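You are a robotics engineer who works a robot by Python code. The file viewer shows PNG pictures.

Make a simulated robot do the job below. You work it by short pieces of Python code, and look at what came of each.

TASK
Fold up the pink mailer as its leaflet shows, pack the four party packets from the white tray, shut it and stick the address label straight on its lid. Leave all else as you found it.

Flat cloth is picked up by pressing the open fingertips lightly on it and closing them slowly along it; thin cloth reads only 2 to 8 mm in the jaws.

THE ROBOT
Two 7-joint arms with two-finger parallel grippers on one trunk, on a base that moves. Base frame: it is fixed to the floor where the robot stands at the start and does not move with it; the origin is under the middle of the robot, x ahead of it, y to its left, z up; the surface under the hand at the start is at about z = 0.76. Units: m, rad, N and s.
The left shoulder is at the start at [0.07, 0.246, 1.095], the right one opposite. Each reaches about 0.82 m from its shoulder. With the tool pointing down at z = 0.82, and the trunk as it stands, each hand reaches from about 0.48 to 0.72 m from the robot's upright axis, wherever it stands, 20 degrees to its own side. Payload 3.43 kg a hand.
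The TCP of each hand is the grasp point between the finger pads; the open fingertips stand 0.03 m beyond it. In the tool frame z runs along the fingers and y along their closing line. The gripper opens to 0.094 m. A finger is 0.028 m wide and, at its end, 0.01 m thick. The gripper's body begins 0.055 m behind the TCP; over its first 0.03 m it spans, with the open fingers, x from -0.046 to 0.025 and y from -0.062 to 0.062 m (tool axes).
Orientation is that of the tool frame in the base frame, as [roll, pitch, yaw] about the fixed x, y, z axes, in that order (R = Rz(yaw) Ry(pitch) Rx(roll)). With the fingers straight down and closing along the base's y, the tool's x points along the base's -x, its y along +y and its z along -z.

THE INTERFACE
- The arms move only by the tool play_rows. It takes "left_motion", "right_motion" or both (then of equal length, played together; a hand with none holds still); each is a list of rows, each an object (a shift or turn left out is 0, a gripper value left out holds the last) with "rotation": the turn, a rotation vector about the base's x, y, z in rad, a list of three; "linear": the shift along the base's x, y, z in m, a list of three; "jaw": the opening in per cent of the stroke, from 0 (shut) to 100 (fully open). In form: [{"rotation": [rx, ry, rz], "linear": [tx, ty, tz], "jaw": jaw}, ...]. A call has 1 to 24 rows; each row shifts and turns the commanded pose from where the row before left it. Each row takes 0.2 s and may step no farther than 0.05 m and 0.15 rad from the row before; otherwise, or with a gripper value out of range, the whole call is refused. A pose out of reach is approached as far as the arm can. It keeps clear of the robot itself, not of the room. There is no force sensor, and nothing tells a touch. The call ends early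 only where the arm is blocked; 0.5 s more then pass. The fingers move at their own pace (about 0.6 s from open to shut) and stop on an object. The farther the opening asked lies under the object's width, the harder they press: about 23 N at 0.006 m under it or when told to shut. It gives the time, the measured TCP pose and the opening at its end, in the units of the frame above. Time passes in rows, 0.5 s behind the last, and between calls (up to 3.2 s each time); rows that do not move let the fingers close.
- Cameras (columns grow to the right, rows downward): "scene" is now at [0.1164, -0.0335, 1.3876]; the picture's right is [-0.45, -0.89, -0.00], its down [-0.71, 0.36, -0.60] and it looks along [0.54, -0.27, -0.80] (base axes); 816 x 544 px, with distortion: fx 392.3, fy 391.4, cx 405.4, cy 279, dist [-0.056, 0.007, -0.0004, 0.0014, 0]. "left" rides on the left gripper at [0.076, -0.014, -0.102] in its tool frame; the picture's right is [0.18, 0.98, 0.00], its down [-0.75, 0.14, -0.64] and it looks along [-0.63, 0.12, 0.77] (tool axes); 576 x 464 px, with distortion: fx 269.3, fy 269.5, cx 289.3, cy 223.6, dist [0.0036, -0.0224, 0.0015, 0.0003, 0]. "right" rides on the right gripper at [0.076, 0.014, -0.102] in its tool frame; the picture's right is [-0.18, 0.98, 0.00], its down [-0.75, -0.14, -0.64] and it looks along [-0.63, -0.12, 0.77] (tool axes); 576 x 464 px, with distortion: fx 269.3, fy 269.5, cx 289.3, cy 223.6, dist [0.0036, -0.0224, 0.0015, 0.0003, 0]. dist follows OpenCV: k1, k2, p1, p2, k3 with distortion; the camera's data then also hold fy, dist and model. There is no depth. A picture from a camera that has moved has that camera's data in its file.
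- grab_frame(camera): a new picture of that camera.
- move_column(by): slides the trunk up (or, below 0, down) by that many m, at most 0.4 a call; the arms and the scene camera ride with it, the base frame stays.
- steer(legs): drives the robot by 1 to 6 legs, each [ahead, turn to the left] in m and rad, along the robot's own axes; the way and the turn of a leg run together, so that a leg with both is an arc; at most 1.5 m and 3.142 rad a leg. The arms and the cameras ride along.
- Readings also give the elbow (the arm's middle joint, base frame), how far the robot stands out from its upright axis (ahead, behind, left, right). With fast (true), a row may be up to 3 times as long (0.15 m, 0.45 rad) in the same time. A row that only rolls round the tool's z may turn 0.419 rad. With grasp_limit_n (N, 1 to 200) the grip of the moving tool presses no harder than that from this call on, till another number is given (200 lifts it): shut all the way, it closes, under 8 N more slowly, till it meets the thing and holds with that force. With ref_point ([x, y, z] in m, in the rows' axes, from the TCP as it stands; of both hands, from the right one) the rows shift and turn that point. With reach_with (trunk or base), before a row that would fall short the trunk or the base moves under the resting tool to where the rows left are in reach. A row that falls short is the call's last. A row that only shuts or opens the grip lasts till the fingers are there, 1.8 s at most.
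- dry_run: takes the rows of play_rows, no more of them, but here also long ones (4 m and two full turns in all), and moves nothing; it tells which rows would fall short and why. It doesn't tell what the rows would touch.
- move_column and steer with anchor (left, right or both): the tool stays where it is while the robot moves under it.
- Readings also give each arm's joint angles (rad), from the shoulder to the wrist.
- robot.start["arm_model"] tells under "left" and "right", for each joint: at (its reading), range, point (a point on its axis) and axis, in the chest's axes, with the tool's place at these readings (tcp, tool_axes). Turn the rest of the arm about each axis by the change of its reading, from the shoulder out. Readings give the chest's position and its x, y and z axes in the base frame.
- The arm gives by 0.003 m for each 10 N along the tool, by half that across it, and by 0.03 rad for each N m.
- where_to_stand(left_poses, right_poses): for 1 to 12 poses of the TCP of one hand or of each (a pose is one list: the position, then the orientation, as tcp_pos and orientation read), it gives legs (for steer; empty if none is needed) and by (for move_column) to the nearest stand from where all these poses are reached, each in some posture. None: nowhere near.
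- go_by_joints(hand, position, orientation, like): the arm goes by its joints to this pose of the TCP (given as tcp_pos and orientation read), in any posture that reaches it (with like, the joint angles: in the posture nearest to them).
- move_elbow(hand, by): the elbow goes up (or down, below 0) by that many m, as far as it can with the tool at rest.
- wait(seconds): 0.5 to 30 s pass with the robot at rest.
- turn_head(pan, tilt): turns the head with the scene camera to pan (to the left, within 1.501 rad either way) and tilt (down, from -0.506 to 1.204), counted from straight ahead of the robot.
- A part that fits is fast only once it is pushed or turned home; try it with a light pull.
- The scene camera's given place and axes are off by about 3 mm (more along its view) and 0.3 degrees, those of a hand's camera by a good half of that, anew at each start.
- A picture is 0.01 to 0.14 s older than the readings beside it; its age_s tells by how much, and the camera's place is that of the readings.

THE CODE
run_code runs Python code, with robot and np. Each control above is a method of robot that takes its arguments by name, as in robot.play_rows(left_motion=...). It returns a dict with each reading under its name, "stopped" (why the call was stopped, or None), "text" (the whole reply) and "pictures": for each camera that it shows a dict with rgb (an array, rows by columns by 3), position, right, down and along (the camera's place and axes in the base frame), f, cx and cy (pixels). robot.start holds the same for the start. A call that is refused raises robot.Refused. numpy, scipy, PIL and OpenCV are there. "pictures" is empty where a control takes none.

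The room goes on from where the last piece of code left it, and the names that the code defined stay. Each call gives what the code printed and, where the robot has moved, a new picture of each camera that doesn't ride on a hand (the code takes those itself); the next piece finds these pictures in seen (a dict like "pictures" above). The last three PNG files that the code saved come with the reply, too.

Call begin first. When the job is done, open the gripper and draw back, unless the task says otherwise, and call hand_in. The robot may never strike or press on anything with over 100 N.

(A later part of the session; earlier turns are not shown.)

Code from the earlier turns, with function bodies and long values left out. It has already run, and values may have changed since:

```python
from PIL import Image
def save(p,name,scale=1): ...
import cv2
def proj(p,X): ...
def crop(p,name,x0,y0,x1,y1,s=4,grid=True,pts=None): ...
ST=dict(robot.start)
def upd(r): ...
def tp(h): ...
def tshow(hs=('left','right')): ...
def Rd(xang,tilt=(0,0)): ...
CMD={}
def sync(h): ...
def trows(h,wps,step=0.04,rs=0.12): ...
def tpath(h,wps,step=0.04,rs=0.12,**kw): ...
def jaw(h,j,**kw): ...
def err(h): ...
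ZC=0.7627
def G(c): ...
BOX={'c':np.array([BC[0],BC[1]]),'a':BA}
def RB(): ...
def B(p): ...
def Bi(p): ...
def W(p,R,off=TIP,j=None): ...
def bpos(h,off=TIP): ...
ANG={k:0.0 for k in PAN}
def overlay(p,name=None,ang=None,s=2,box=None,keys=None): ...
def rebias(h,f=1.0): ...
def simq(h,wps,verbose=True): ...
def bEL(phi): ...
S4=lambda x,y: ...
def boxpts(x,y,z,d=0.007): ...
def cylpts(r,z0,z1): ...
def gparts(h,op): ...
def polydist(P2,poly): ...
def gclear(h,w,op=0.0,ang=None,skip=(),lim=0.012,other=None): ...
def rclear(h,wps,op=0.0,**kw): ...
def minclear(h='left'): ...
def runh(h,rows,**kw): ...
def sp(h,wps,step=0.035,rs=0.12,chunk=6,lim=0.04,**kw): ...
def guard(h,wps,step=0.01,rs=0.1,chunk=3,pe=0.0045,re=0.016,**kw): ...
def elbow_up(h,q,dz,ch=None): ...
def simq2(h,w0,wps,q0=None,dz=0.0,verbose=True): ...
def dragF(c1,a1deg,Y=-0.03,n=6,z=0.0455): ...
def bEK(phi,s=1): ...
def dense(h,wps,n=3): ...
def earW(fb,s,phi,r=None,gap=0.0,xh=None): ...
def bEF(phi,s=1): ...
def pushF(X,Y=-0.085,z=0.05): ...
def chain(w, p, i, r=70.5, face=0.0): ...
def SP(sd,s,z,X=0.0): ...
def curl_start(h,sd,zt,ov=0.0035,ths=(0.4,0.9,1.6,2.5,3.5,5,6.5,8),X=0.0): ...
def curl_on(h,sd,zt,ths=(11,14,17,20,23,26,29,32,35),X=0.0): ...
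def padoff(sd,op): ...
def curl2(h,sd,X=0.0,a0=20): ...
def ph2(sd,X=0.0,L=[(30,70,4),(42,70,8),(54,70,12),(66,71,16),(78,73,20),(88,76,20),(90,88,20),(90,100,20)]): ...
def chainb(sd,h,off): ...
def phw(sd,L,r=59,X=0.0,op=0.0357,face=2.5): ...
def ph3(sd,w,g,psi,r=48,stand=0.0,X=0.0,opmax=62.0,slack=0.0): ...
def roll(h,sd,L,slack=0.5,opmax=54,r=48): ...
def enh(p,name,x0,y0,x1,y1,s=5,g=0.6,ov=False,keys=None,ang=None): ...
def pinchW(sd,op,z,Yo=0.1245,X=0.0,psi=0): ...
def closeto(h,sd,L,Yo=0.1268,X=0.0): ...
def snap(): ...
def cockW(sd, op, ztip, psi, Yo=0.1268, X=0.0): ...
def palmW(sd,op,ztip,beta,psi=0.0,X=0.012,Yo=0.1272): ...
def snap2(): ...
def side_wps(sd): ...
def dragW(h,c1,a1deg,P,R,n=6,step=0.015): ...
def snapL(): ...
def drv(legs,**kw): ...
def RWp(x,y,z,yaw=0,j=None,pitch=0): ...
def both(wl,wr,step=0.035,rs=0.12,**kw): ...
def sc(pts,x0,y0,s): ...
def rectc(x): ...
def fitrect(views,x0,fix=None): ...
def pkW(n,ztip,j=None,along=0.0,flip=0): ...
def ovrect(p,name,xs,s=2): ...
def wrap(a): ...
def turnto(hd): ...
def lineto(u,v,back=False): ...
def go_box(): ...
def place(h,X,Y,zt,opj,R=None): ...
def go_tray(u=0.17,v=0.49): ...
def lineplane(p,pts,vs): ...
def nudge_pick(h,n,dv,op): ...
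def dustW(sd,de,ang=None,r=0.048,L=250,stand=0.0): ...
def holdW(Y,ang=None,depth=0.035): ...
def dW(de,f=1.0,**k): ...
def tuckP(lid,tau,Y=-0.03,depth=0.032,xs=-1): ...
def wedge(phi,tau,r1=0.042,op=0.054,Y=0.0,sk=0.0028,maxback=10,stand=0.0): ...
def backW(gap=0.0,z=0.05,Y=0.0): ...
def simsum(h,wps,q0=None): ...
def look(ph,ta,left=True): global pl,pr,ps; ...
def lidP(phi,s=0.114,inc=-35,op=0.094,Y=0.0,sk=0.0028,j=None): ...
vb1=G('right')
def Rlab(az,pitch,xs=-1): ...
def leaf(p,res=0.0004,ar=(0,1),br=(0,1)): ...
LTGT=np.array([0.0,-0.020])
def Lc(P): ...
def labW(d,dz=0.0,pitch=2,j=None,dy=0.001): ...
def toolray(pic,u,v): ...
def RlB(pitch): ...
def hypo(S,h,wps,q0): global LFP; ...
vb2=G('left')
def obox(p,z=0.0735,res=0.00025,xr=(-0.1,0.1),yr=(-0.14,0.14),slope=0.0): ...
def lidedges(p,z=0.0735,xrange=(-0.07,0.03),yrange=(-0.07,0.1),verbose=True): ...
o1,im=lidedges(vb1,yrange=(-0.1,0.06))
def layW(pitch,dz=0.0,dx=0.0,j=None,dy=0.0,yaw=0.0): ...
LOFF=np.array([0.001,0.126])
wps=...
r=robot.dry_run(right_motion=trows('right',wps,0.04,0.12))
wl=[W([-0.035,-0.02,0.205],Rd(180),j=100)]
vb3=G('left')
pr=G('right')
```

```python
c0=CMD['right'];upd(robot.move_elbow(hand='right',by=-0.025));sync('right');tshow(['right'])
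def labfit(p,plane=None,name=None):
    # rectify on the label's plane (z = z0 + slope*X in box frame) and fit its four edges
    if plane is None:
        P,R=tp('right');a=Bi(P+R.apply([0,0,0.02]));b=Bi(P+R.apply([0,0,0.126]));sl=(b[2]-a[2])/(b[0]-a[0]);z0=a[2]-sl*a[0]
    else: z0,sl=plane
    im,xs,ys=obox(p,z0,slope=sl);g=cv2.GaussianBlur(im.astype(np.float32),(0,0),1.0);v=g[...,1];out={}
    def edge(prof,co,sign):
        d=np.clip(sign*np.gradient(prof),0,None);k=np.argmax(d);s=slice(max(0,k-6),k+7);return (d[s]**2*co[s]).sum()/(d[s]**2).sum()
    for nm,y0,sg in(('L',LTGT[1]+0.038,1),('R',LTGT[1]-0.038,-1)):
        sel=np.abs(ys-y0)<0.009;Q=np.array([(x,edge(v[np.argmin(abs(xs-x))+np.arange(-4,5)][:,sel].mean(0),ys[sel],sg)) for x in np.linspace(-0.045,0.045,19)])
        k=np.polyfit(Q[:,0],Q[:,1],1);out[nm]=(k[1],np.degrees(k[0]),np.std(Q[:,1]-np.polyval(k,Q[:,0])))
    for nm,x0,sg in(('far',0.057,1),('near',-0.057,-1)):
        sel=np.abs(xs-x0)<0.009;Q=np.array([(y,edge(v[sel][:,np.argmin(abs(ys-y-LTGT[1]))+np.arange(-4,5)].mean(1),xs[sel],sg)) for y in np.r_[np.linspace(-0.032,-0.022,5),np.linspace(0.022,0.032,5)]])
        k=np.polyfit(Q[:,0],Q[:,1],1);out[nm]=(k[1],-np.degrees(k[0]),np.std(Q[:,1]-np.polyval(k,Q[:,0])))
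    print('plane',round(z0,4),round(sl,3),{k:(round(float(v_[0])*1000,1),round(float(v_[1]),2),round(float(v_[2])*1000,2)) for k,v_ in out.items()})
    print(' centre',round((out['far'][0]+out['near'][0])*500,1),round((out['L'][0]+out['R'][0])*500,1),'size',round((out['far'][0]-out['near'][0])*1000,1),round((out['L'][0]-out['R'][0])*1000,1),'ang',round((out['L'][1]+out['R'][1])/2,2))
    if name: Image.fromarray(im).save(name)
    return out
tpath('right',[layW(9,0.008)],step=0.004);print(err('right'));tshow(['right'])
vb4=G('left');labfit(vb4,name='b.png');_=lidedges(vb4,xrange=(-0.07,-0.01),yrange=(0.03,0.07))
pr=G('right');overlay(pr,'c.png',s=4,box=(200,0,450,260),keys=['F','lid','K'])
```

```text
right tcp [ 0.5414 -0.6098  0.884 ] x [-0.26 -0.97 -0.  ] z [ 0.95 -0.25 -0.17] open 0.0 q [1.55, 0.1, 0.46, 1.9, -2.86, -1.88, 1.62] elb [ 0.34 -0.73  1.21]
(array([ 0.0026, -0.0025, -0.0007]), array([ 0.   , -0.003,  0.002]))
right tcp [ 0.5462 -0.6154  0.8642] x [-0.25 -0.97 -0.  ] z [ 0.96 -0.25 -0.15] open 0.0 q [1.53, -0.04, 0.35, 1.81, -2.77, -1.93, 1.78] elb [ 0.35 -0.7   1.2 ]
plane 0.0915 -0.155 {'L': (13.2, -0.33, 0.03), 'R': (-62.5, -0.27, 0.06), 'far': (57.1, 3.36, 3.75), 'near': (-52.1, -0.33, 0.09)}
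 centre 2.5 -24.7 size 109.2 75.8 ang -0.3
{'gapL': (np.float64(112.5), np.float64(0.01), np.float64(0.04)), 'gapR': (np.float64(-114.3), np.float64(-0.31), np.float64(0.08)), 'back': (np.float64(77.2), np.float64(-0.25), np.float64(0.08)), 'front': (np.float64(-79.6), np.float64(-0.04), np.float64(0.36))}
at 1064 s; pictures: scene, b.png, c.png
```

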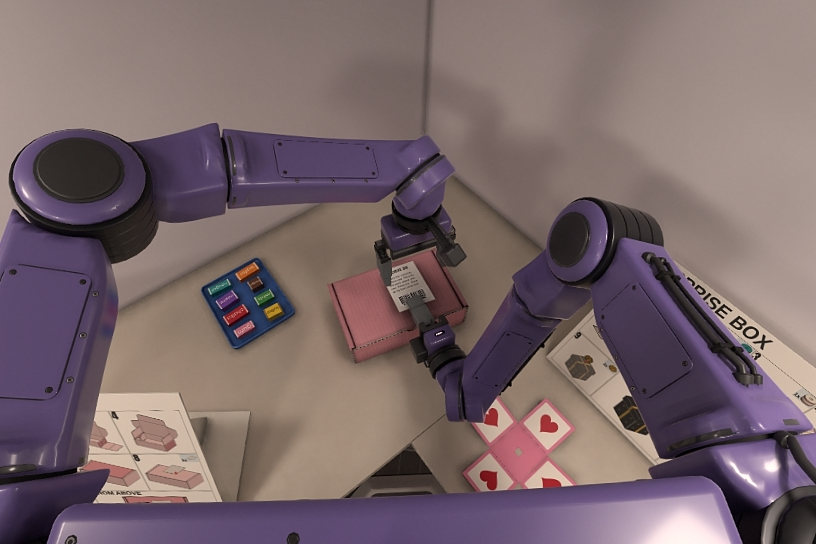

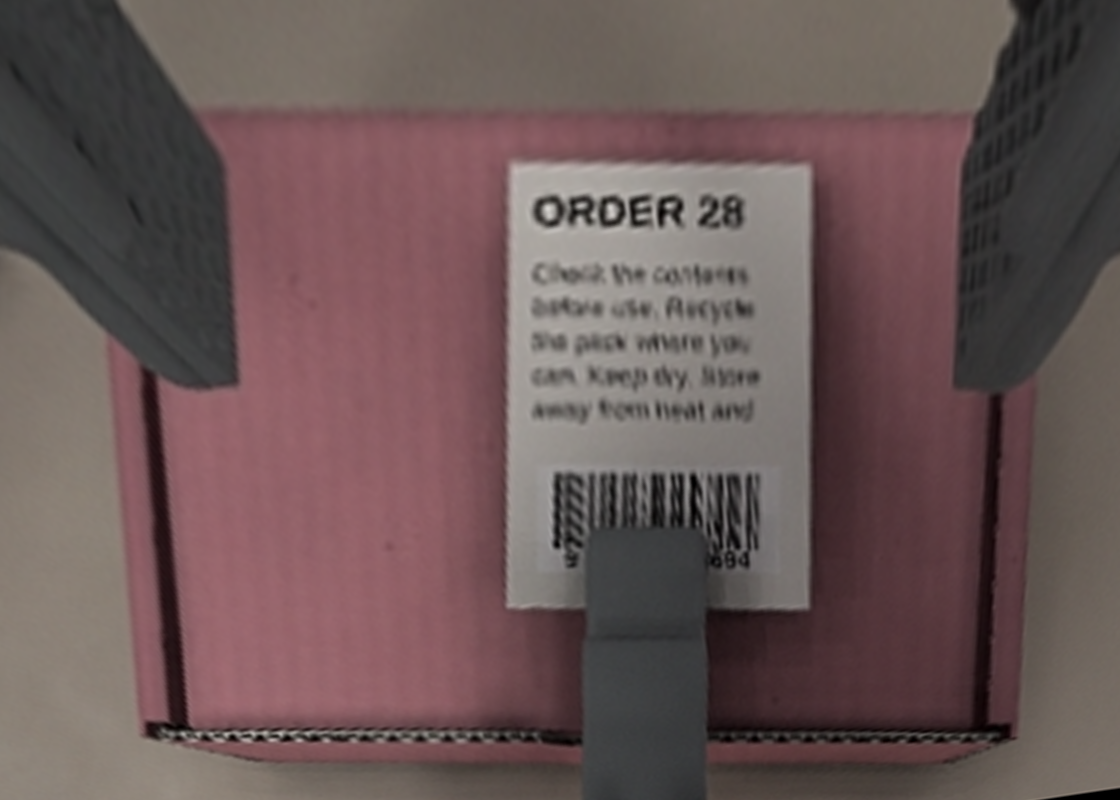

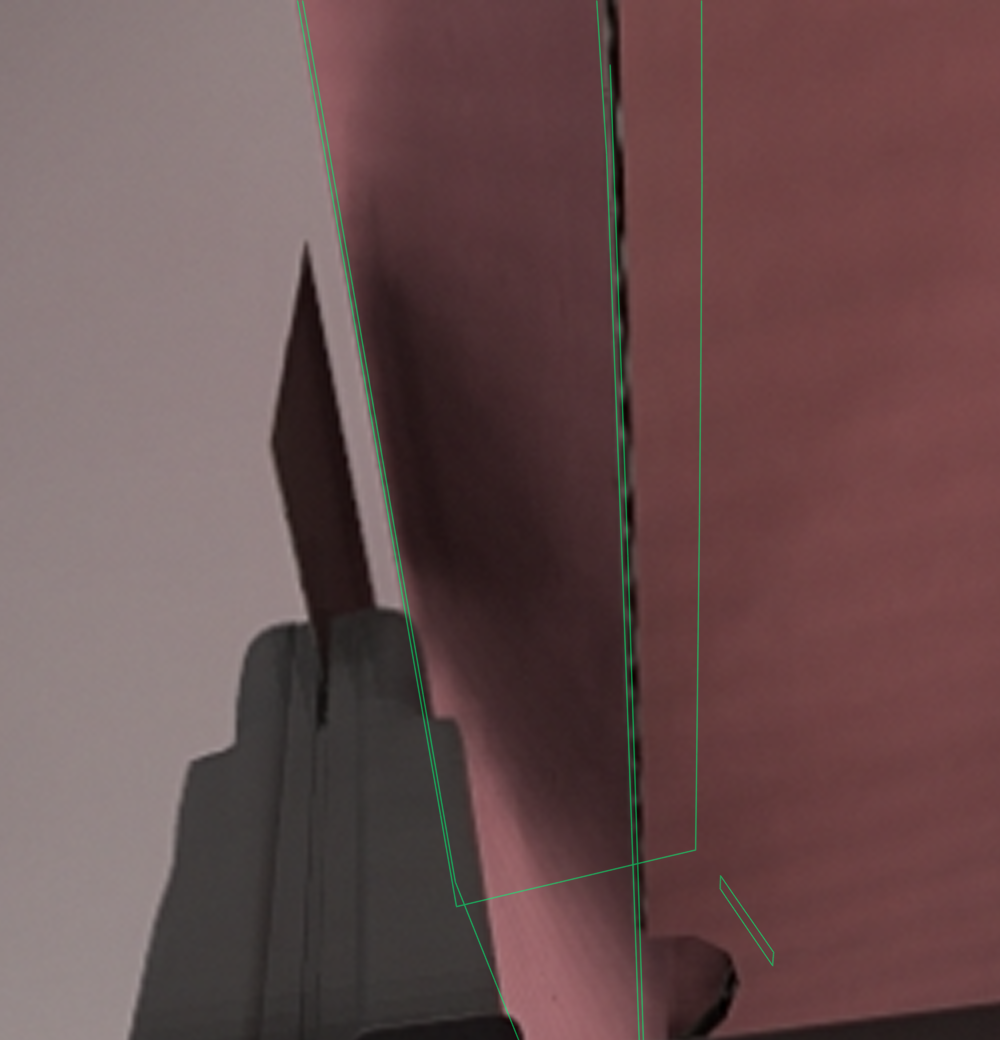

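```python
DX,DY=-0.002,0.003
tpath('right',[layW(8.5,0.006,DX,dy=DY),layW(8,0.002,DX,dy=DY)],step=0.002);print(err('right'))
p,R=tp('right');print('far edge',Bi(p+R.apply([0.001,0,0.126])).round(4),'low tip',Bi(p+R.apply([0,0.010,0.028])).round(4),Bi(p+R.apply([0,-0.010,0.028])).round(4))
vb5=G('left');labfit(vb5,name='b.png');_=lidedges(vb5,xrange=(-0.07,-0.01),yrange=(0.03,0.07))
pr=G('right');crop(pr,'c.png',220,20,400,260,s=4)
```

```text
(array([ 0.002 , -0.0029, -0.0009]), array([-0.   ,  0.004,  0.002]))
far edge [ 0.0578 -0.0191  0.0751] low tip [-0.0406 -0.0183  0.0792] [-0.0377 -0.0183  0.099 ]
plane 0.0835 -0.144 {'L': (17.1, -0.24, 0.04), 'R': (-59.1, -0.2, 0.07), 'far': (57.0, 1.97, 2.73), 'near': (-54.4, -0.15, 0.04)}
 centre 1.3 -21.0 size 111.4 76.2 ang -0.22
{'gapL': (np.float64(112.5), np.float64(0.02), np.float64(0.04)), 'gapR': (np.float64(-114.3), np.float64(-0.3), np.float64(0.08)), 'back': (np.float64(77.6), np.float64(0.17), np.float64(0.12)), 'front': (np.float64(-79.6), np.float64(-0.02), np.float64(0.8))}
at 1065 s; pictures: scene, b.png, c.png
```

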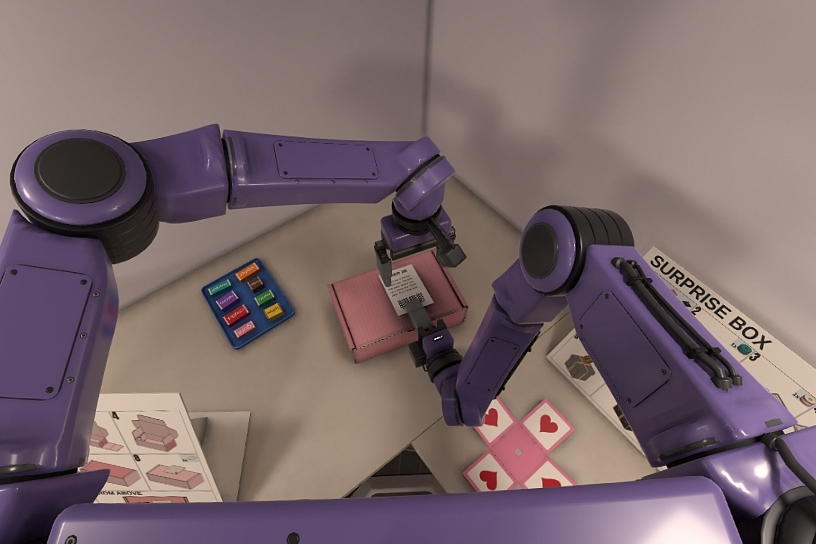

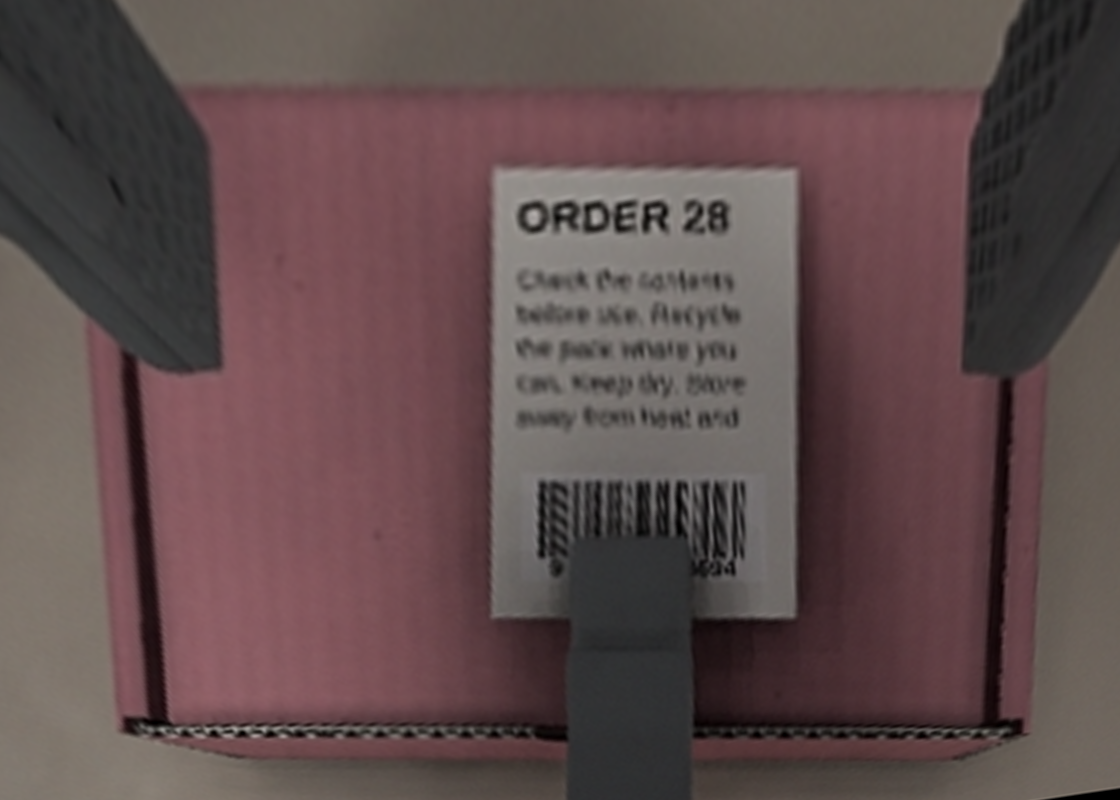

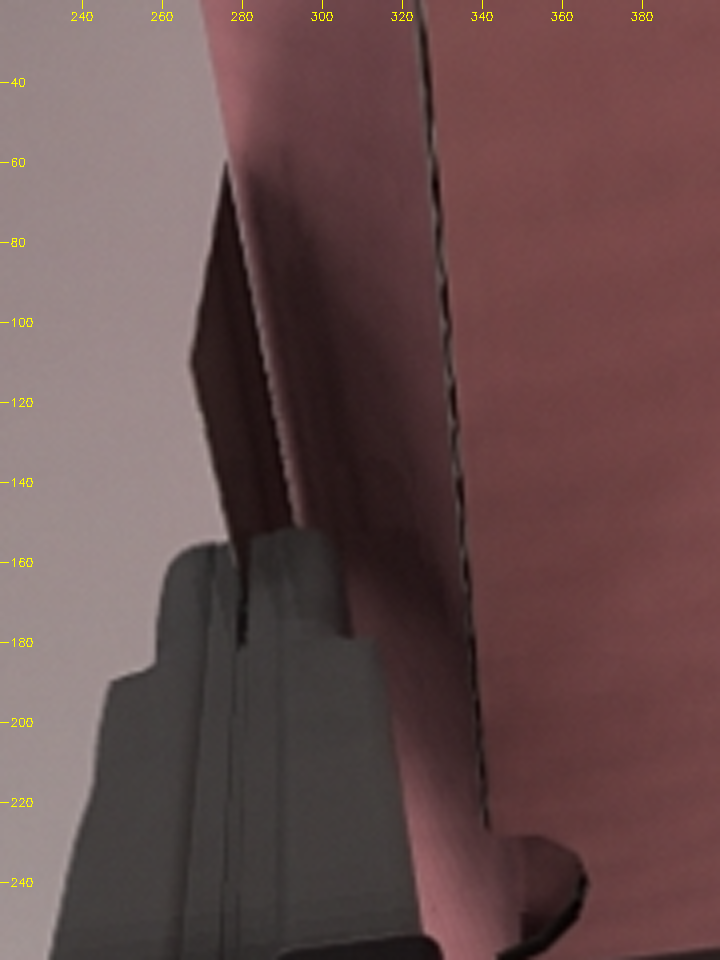

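```python
DX=-0.003
tpath('right',[layW(8,0.0,DX,dy=DY)],step=0.001);print(err('right'))
wl=[W([0.03,-0.021,0.16],Rd(180),j=0),W([0.055,-0.021,0.095],Rd(180),j=0)]
print(simsum('left',wl+[W([0.055,-0.021,0.075],Rd(180))]),[gclear('left',w,0.0,other=(CMD['right'],0)) for w in wl])
jaw('left',0,grasp_limit_n=25);tpath('left',wl,step=0.025);rebias('left',0.5);tpath('left',[W([0.055,-0.021,0.085],Rd(180),j=0)],step=0.005);print(err('left'),bpos('left').round(4))
pl=G('left');save(pl,'b.png',2)
pr=G('right');crop(pr,'c.png',170,20,400,260,s=4)
```

```text
(array([ 0.0029, -0.0013,  0.0002]), array([-0.   ,  0.004,  0.002]))
{'e': np.float64(0.0002), 'cl': 0.132, 'qmin': [1.46, -0.07, 1.04, 0.8, 1.5, 1.32, -2.33], 'qmax': [1.68, 0.04, 1.08, 1.12, 1.5, 1.4, -2.2]} [{}, {}]
(array([-0.0005,  0.0024,  0.0012]), array([0.002, 0.002, 0.001])) [ 0.0539 -0.0187  0.0862]
at 1070 s; pictures: scene, b.png, c.png
```

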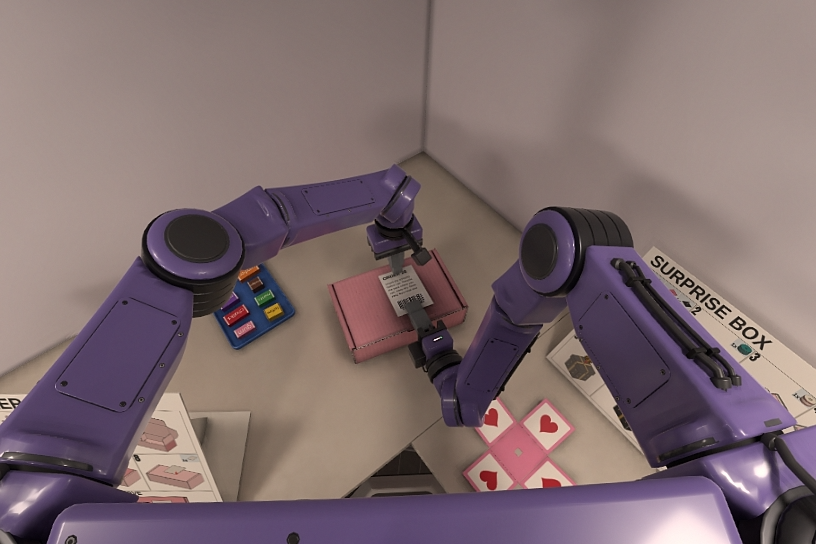

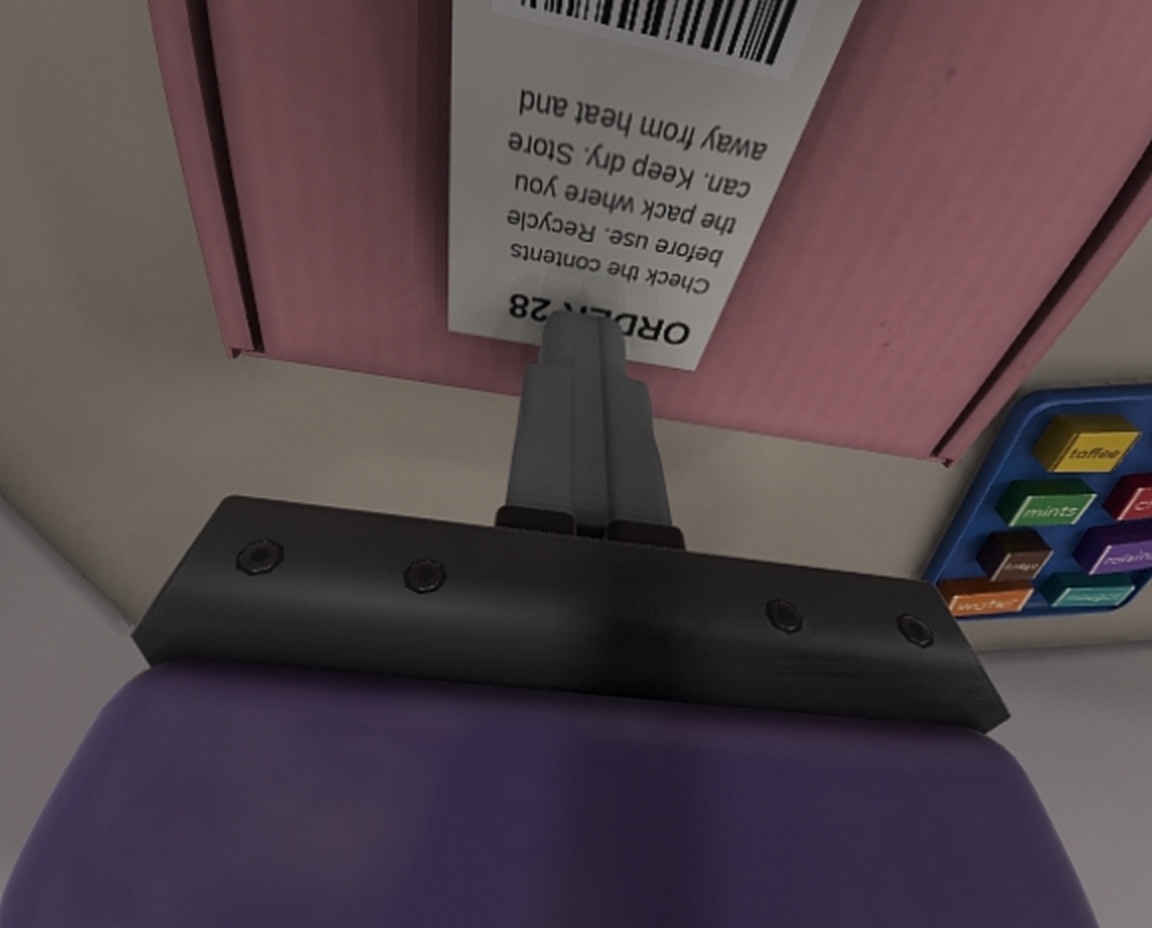

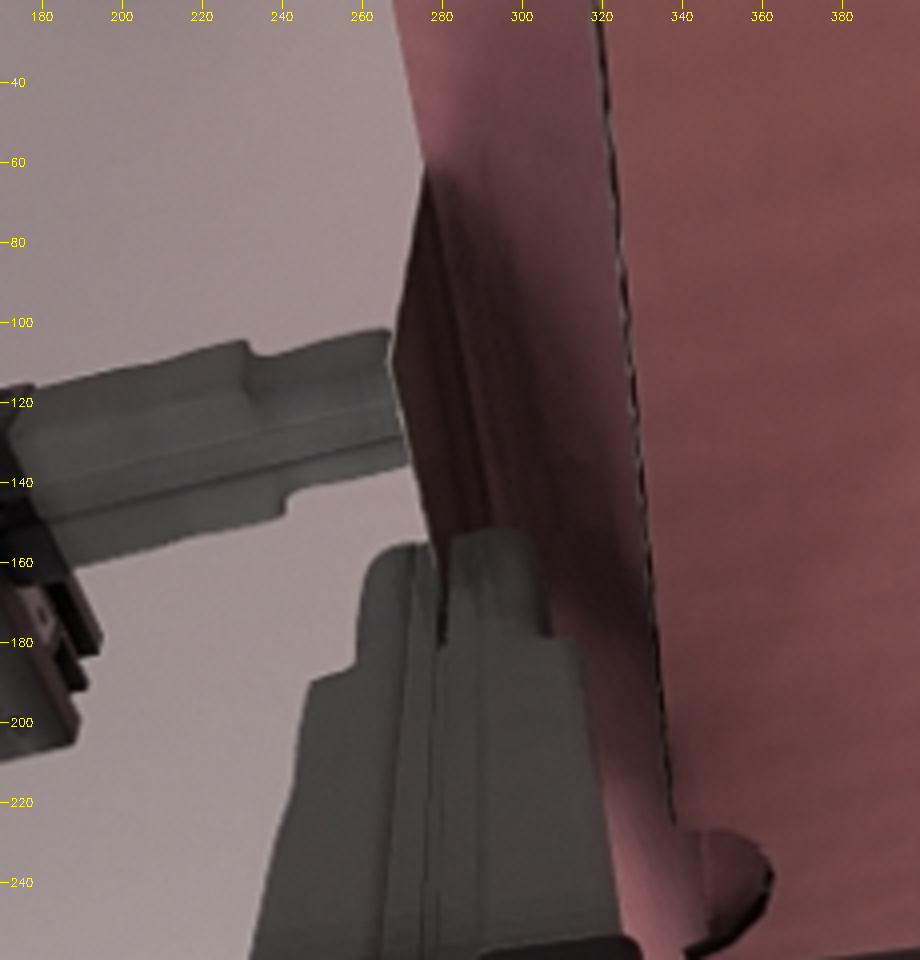

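```python
ims=[]
for z in (0.079,0.077,0.0755,0.074):
    tpath('left',[W([0.055,-0.021,z],Rd(180),j=0)],step=0.002);print(z,err('left'),bpos('left').round(4),err('right'))
    pr=G('right');ims.append(cv2.resize(pr['rgb'][40:190,220:320],None,fx=4,fy=4,interpolation=cv2.INTER_CUBIC))
Image.fromarray(np.hstack(ims)).save('c.png')
pl=G('left');crop(pl,'b.png',200,80,400,220,s=5)
```

```text
0.079 (array([-0.0001, -0.0016,  0.0006]), array([ 0.002,  0.002, -0.001])) [ 0.0553 -0.0225  0.0796] (array([ 0.0025, -0.0012, -0.0001]), array([-0.   ,  0.004,  0.002]))
0.077 (array([ 0.0001, -0.0006,  0.0013]), array([ 0.002, -0.   , -0.001])) [ 0.0552 -0.0215  0.0783] (array([ 0.0025, -0.0012, -0.0001]), array([-0.   ,  0.004,  0.002]))
0.0755 (array([-0.0001, -0.    ,  0.0016]), array([ 0.002,  0.002, -0.001])) [ 0.0549 -0.021   0.0771] (array([ 0.0025, -0.0012, -0.0001]), array([-0.   ,  0.004,  0.002]))
0.074 (array([-0.0003, -0.0015,  0.0018]), array([ 0.002,  0.002, -0.001])) [ 0.055  -0.0224  0.0758] (array([ 0.0029, -0.0017,  0.0005]), array([0.   , 0.006, 0.002]))
at 1072 s; pictures: scene, c.png, b.png
```

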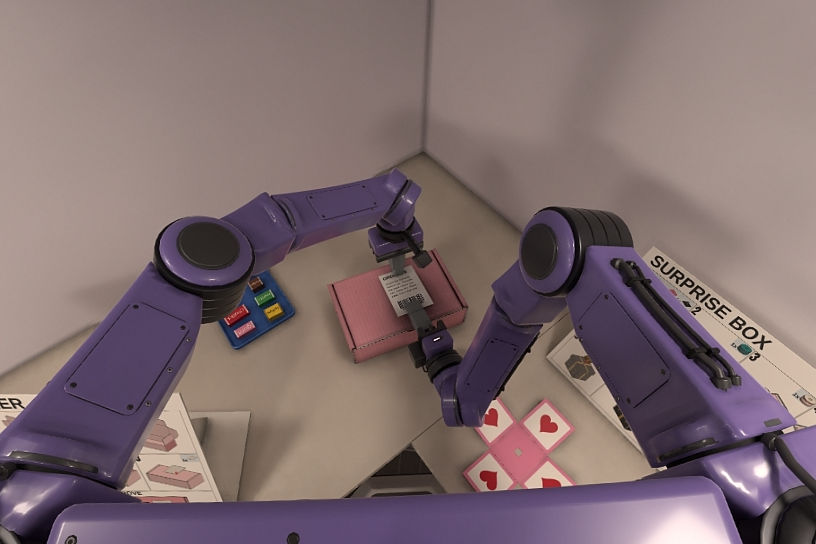

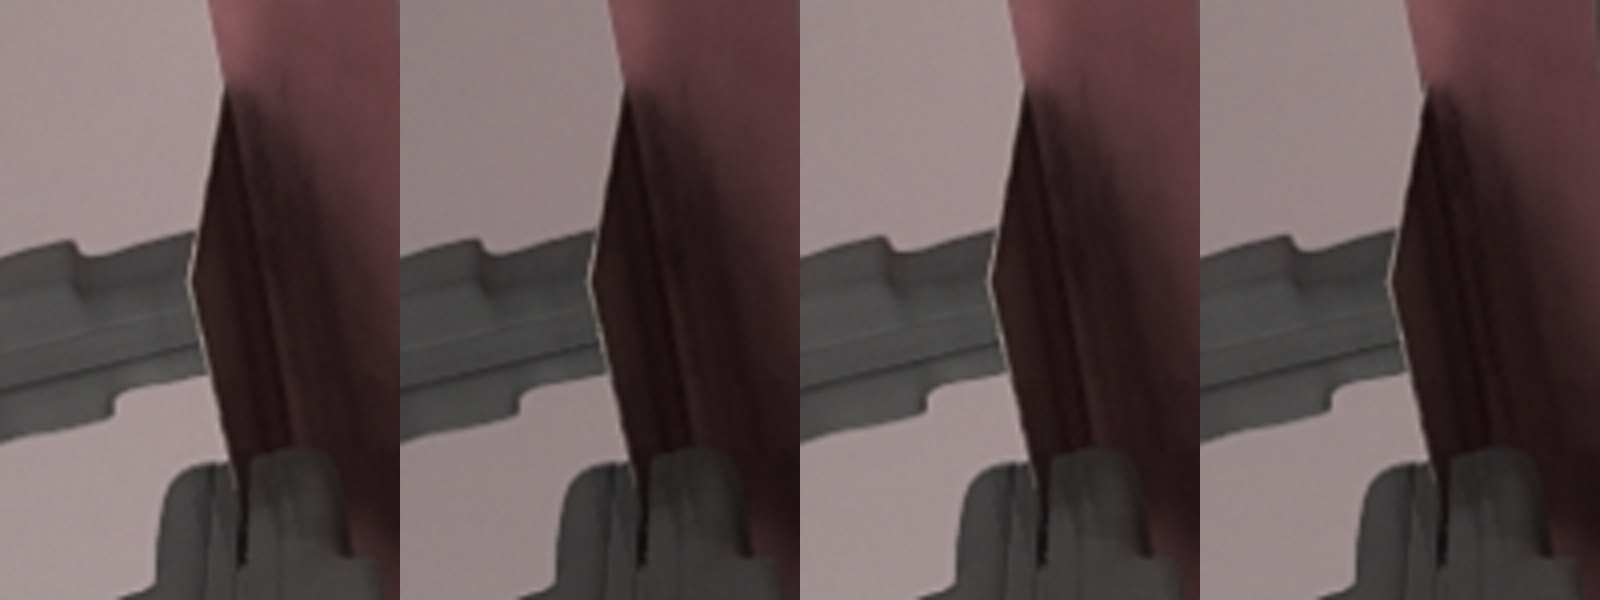

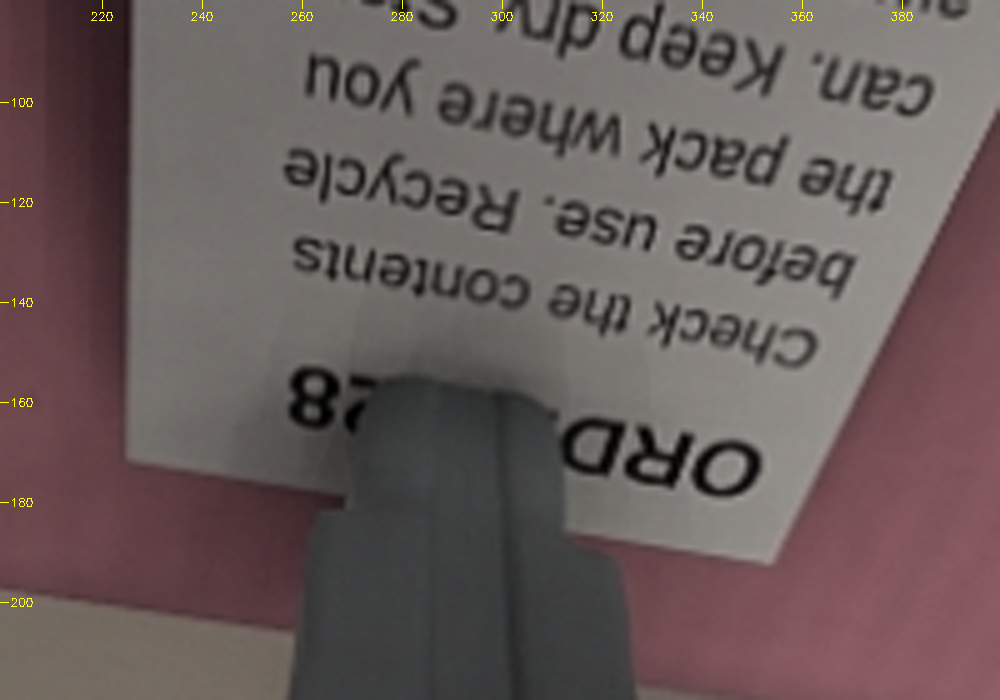

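```python
tpath('left',[W([0.055,-0.021,0.0722],Rd(180),j=0)],step=0.002);print(err('left'),bpos('left').round(4),err('right'))
ims=[];snap=lambda: ims.append(cv2.resize(G('right')['rgb'][20:200,220:330],None,fx=3.5,fy=3.5,interpolation=cv2.INTER_CUBIC))
snap();pl0=G('left')
tpath('right',[layW(8,0.0005,DX,dy=DY,j=5.5)],step=0.002);print(ST['right_opening'],err('right'));snap()
tpath('right',[layW(8,0.0005,DX-0.010,dy=DY,j=5.5)],step=0.003);print(ST['right_opening'],err('right'),err('left'));snap()
Image.fromarray(np.hstack(ims)).save('c.png')
pl=G('left');crop(pl,'b.png',200,0,440,220,s=4);crop(pl0,'a.png',200,0,440,220,s=4)
```

```text
(array([-0.0002, -0.0014,  0.0035]), array([-0.   ,  0.002, -0.001])) [ 0.0551 -0.0225  0.0757] (array([ 0.0029, -0.0017,  0.0007]), array([0.002, 0.006, 0.004]))
0.0063 (array([ 0.0017, -0.0015,  0.0007]), array([-0.004, -0.003,  0.004]))
0.0063 (array([ 0.0014, -0.0023,  0.0009]), array([-0.004, -0.003,  0.004])) (array([ 0.0008, -0.0008,  0.002 ]), array([-0.   ,  0.002,  0.001]))
at 1074 s; pictures: scene, c.png, b.png, a.png
```

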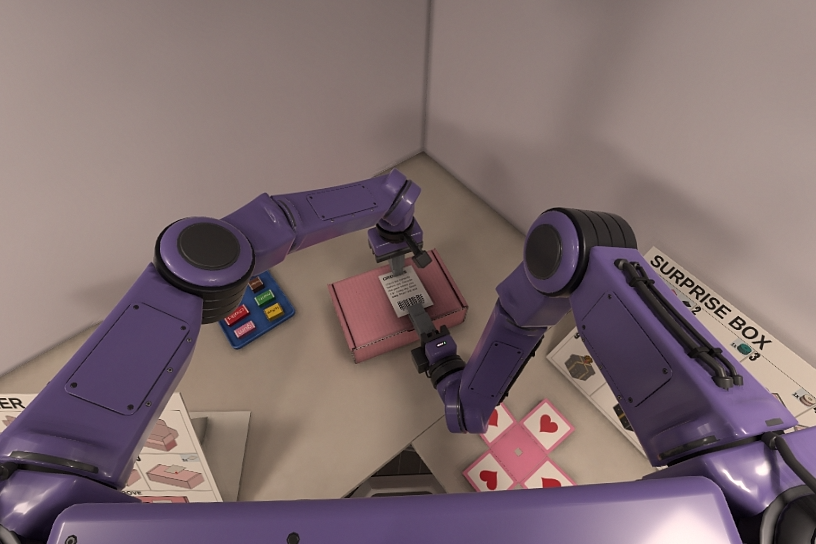

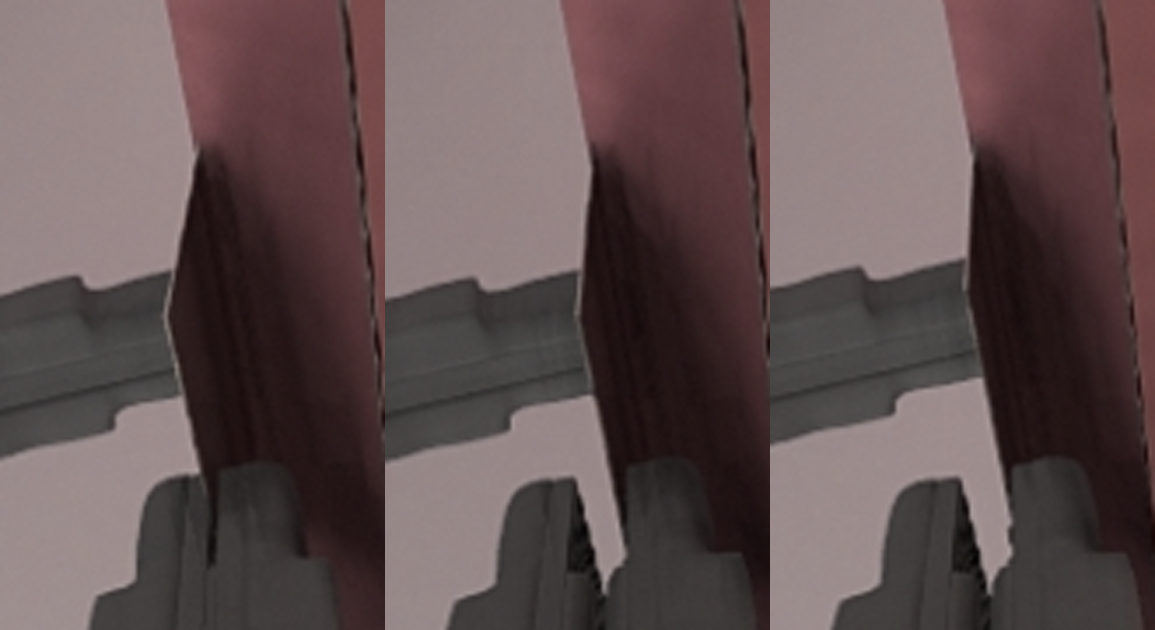

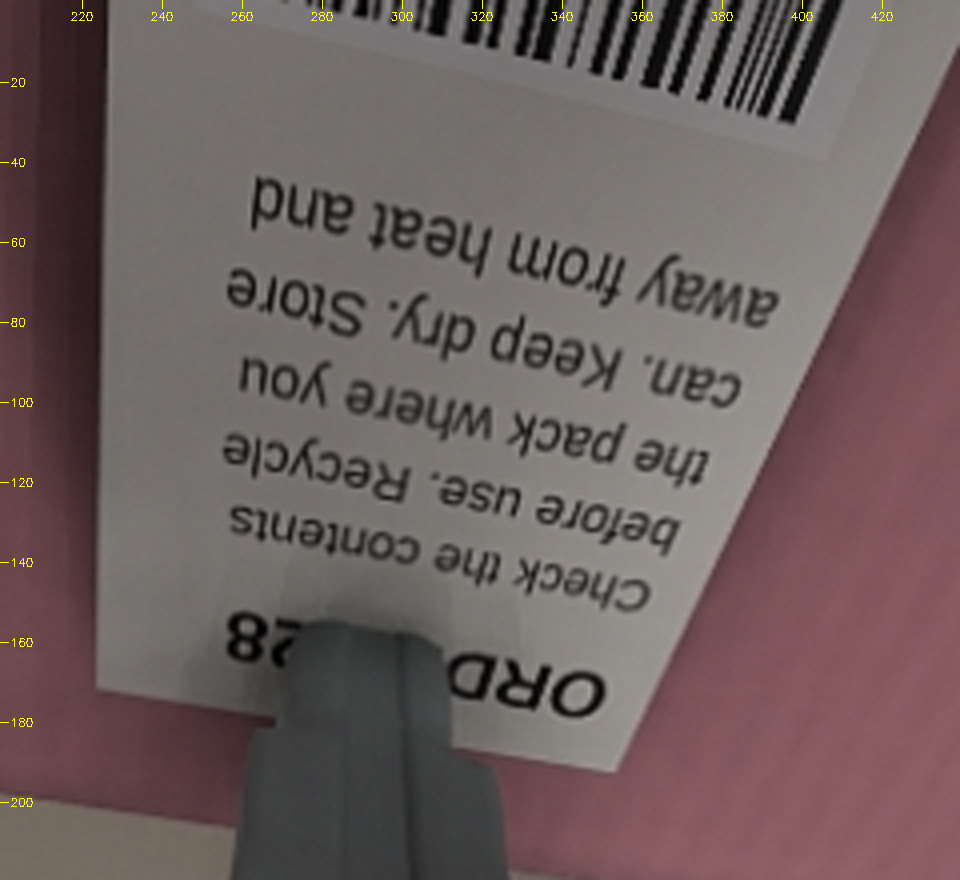

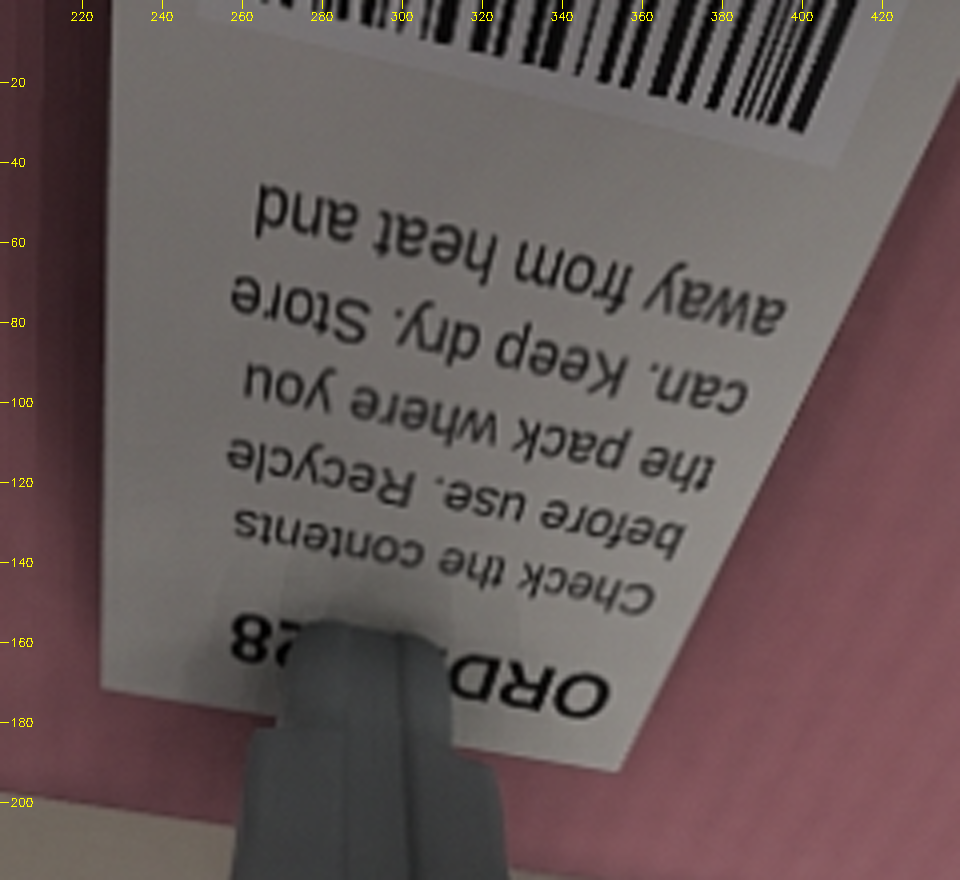

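```python
tpath('left',[W([0.055,-0.021,0.0716],Rd(180),j=0)],step=0.002)
ims=[]
tpath('right',[layW(8,0.0008,DX-0.024,dy=DY,j=5.5)],step=0.002);print(ST['right_opening'],err('right'),err('left'),bpos('left').round(4));snap()
tpath('right',[layW(8,0.004,DX-0.034,dy=DY,j=5.5),layW(8,0.02,DX-0.05,dy=DY,j=5.5)],step=0.006);snap()
Image.fromarray(np.hstack(ims)).save('c.png')
pl=G('left');save(pl,'b.png',2)
ps=G('scene');crop(ps,'a.png',320,230,480,380,s=6)
```

```text
0.0061 (array([ 0.0024, -0.0021, -0.0005]), array([-0.004, -0.003,  0.004])) (array([-0.0001,  0.0007,  0.0022]), array([ 0.002, -0.   ,  0.001])) [ 0.0547 -0.0203  0.0738]
at 1078 s; pictures: scene, c.png, b.png, a.png
```

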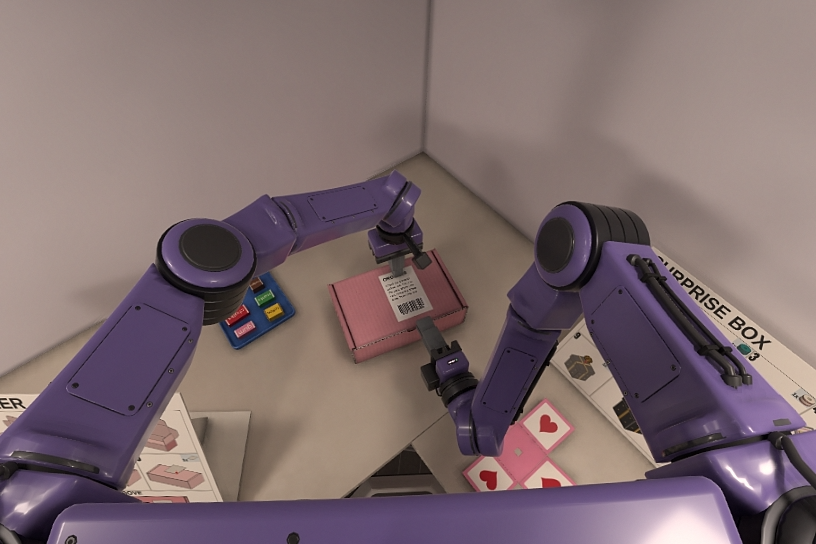

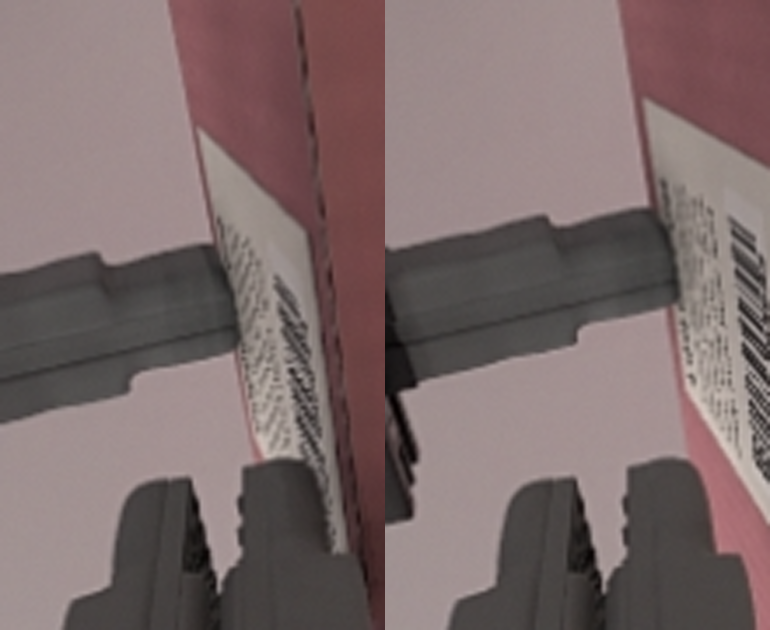

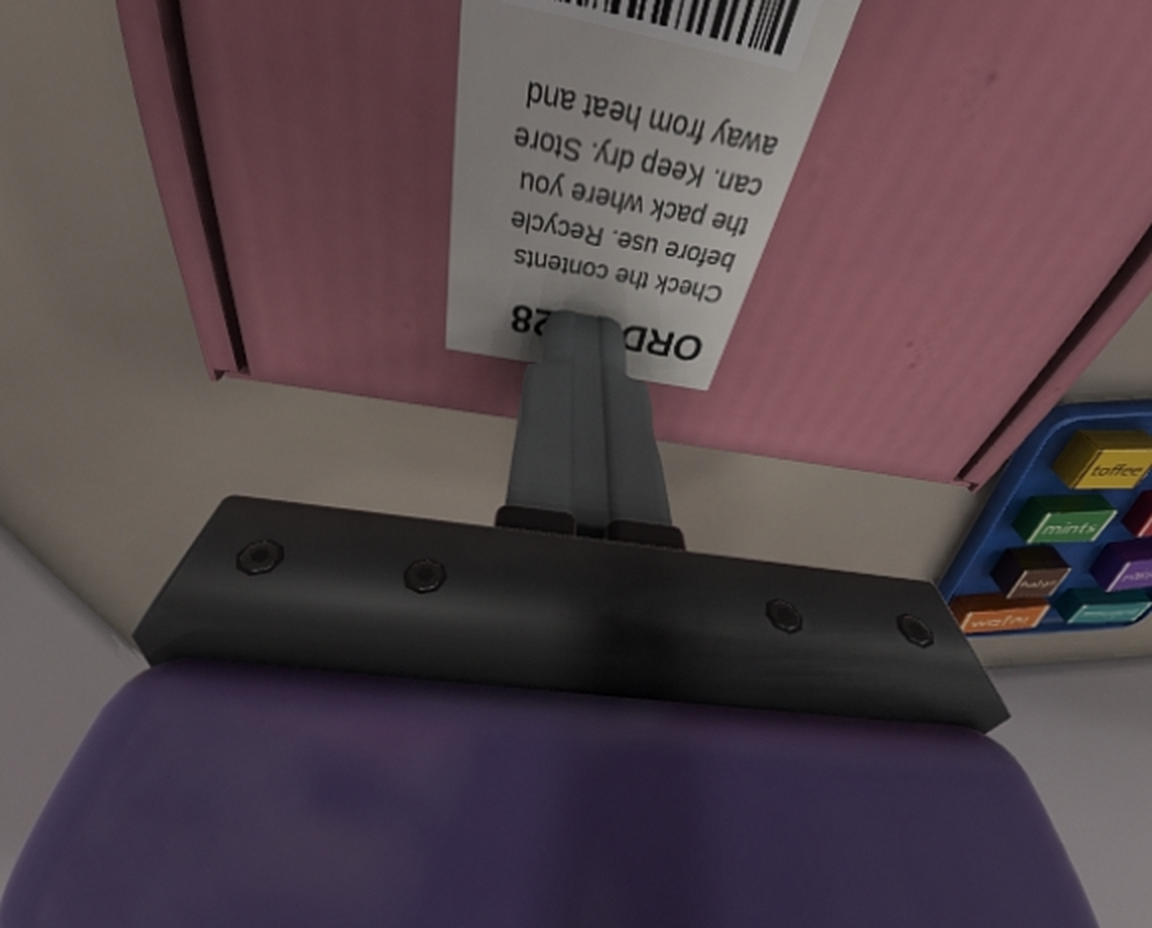

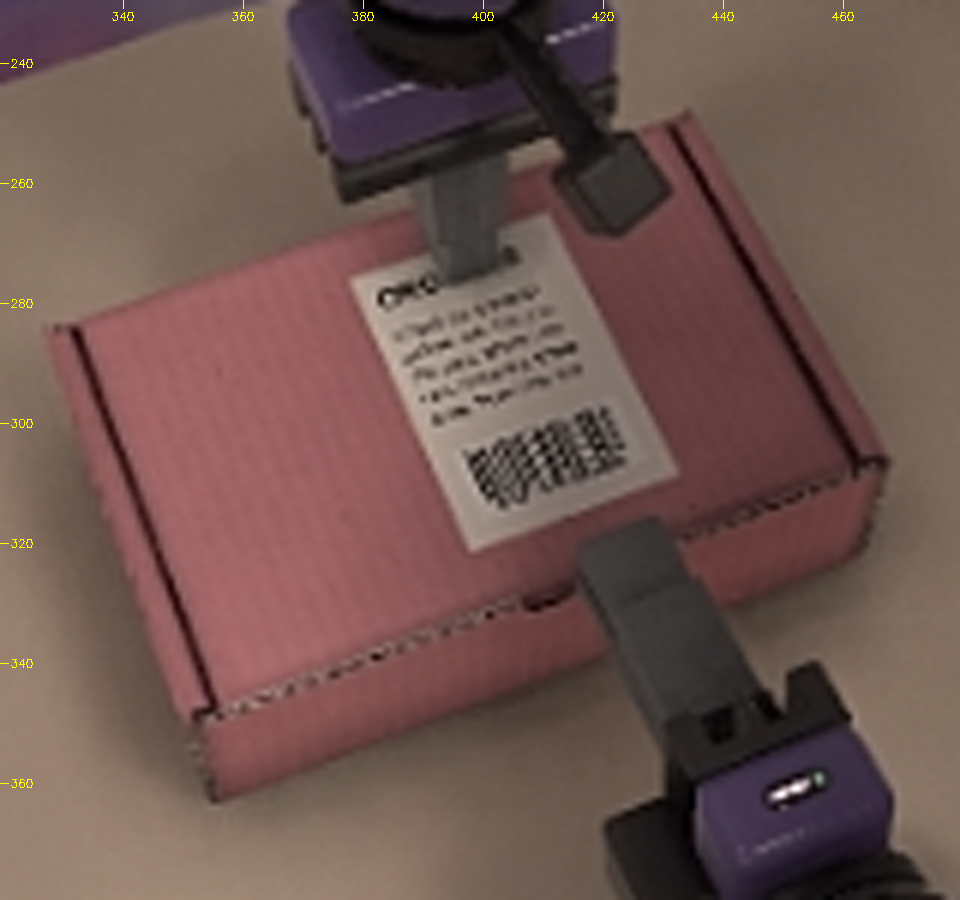

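```python
tpath('left',[W([0.055,-0.021,0.082],Rd(180),j=0)],step=0.003)
tpath('left',[W([0.04,-0.021,0.13],Rd(180),j=0),W([-0.035,-0.02,0.205],Rd(180),j=100)],step=0.03,grasp_limit_n=200)
vb6=G('left');labfit(vb6,plane=(0.073,0.02),name='b.png');_=lidedges(vb6,xrange=(-0.07,-0.01),yrange=(-0.07,0.07))
pr=G('right');save(pr,'c.png',2)
```

```text
plane 0.073 0.02 {'L': (17.2, -0.05, 0.06), 'R': (-58.3, -0.23, 0.06), 'far': (56.8, 1.87, 2.69), 'near': (-55.4, -0.18, 0.04)}
 centre 0.7 -20.6 size 112.3 75.5 ang -0.14
{'gapL': (np.float64(112.0), np.float64(0.07), np.float64(0.05)), 'gapR': (np.float64(-114.7), np.float64(-0.32), np.float64(0.07)), 'back': (np.float64(78.8), np.float64(-0.15), np.float64(0.14)), 'front': (np.float64(-78.4), np.float64(0.07), np.float64(1.08))}
at 1081 s; pictures: scene, b.png, c.png
```

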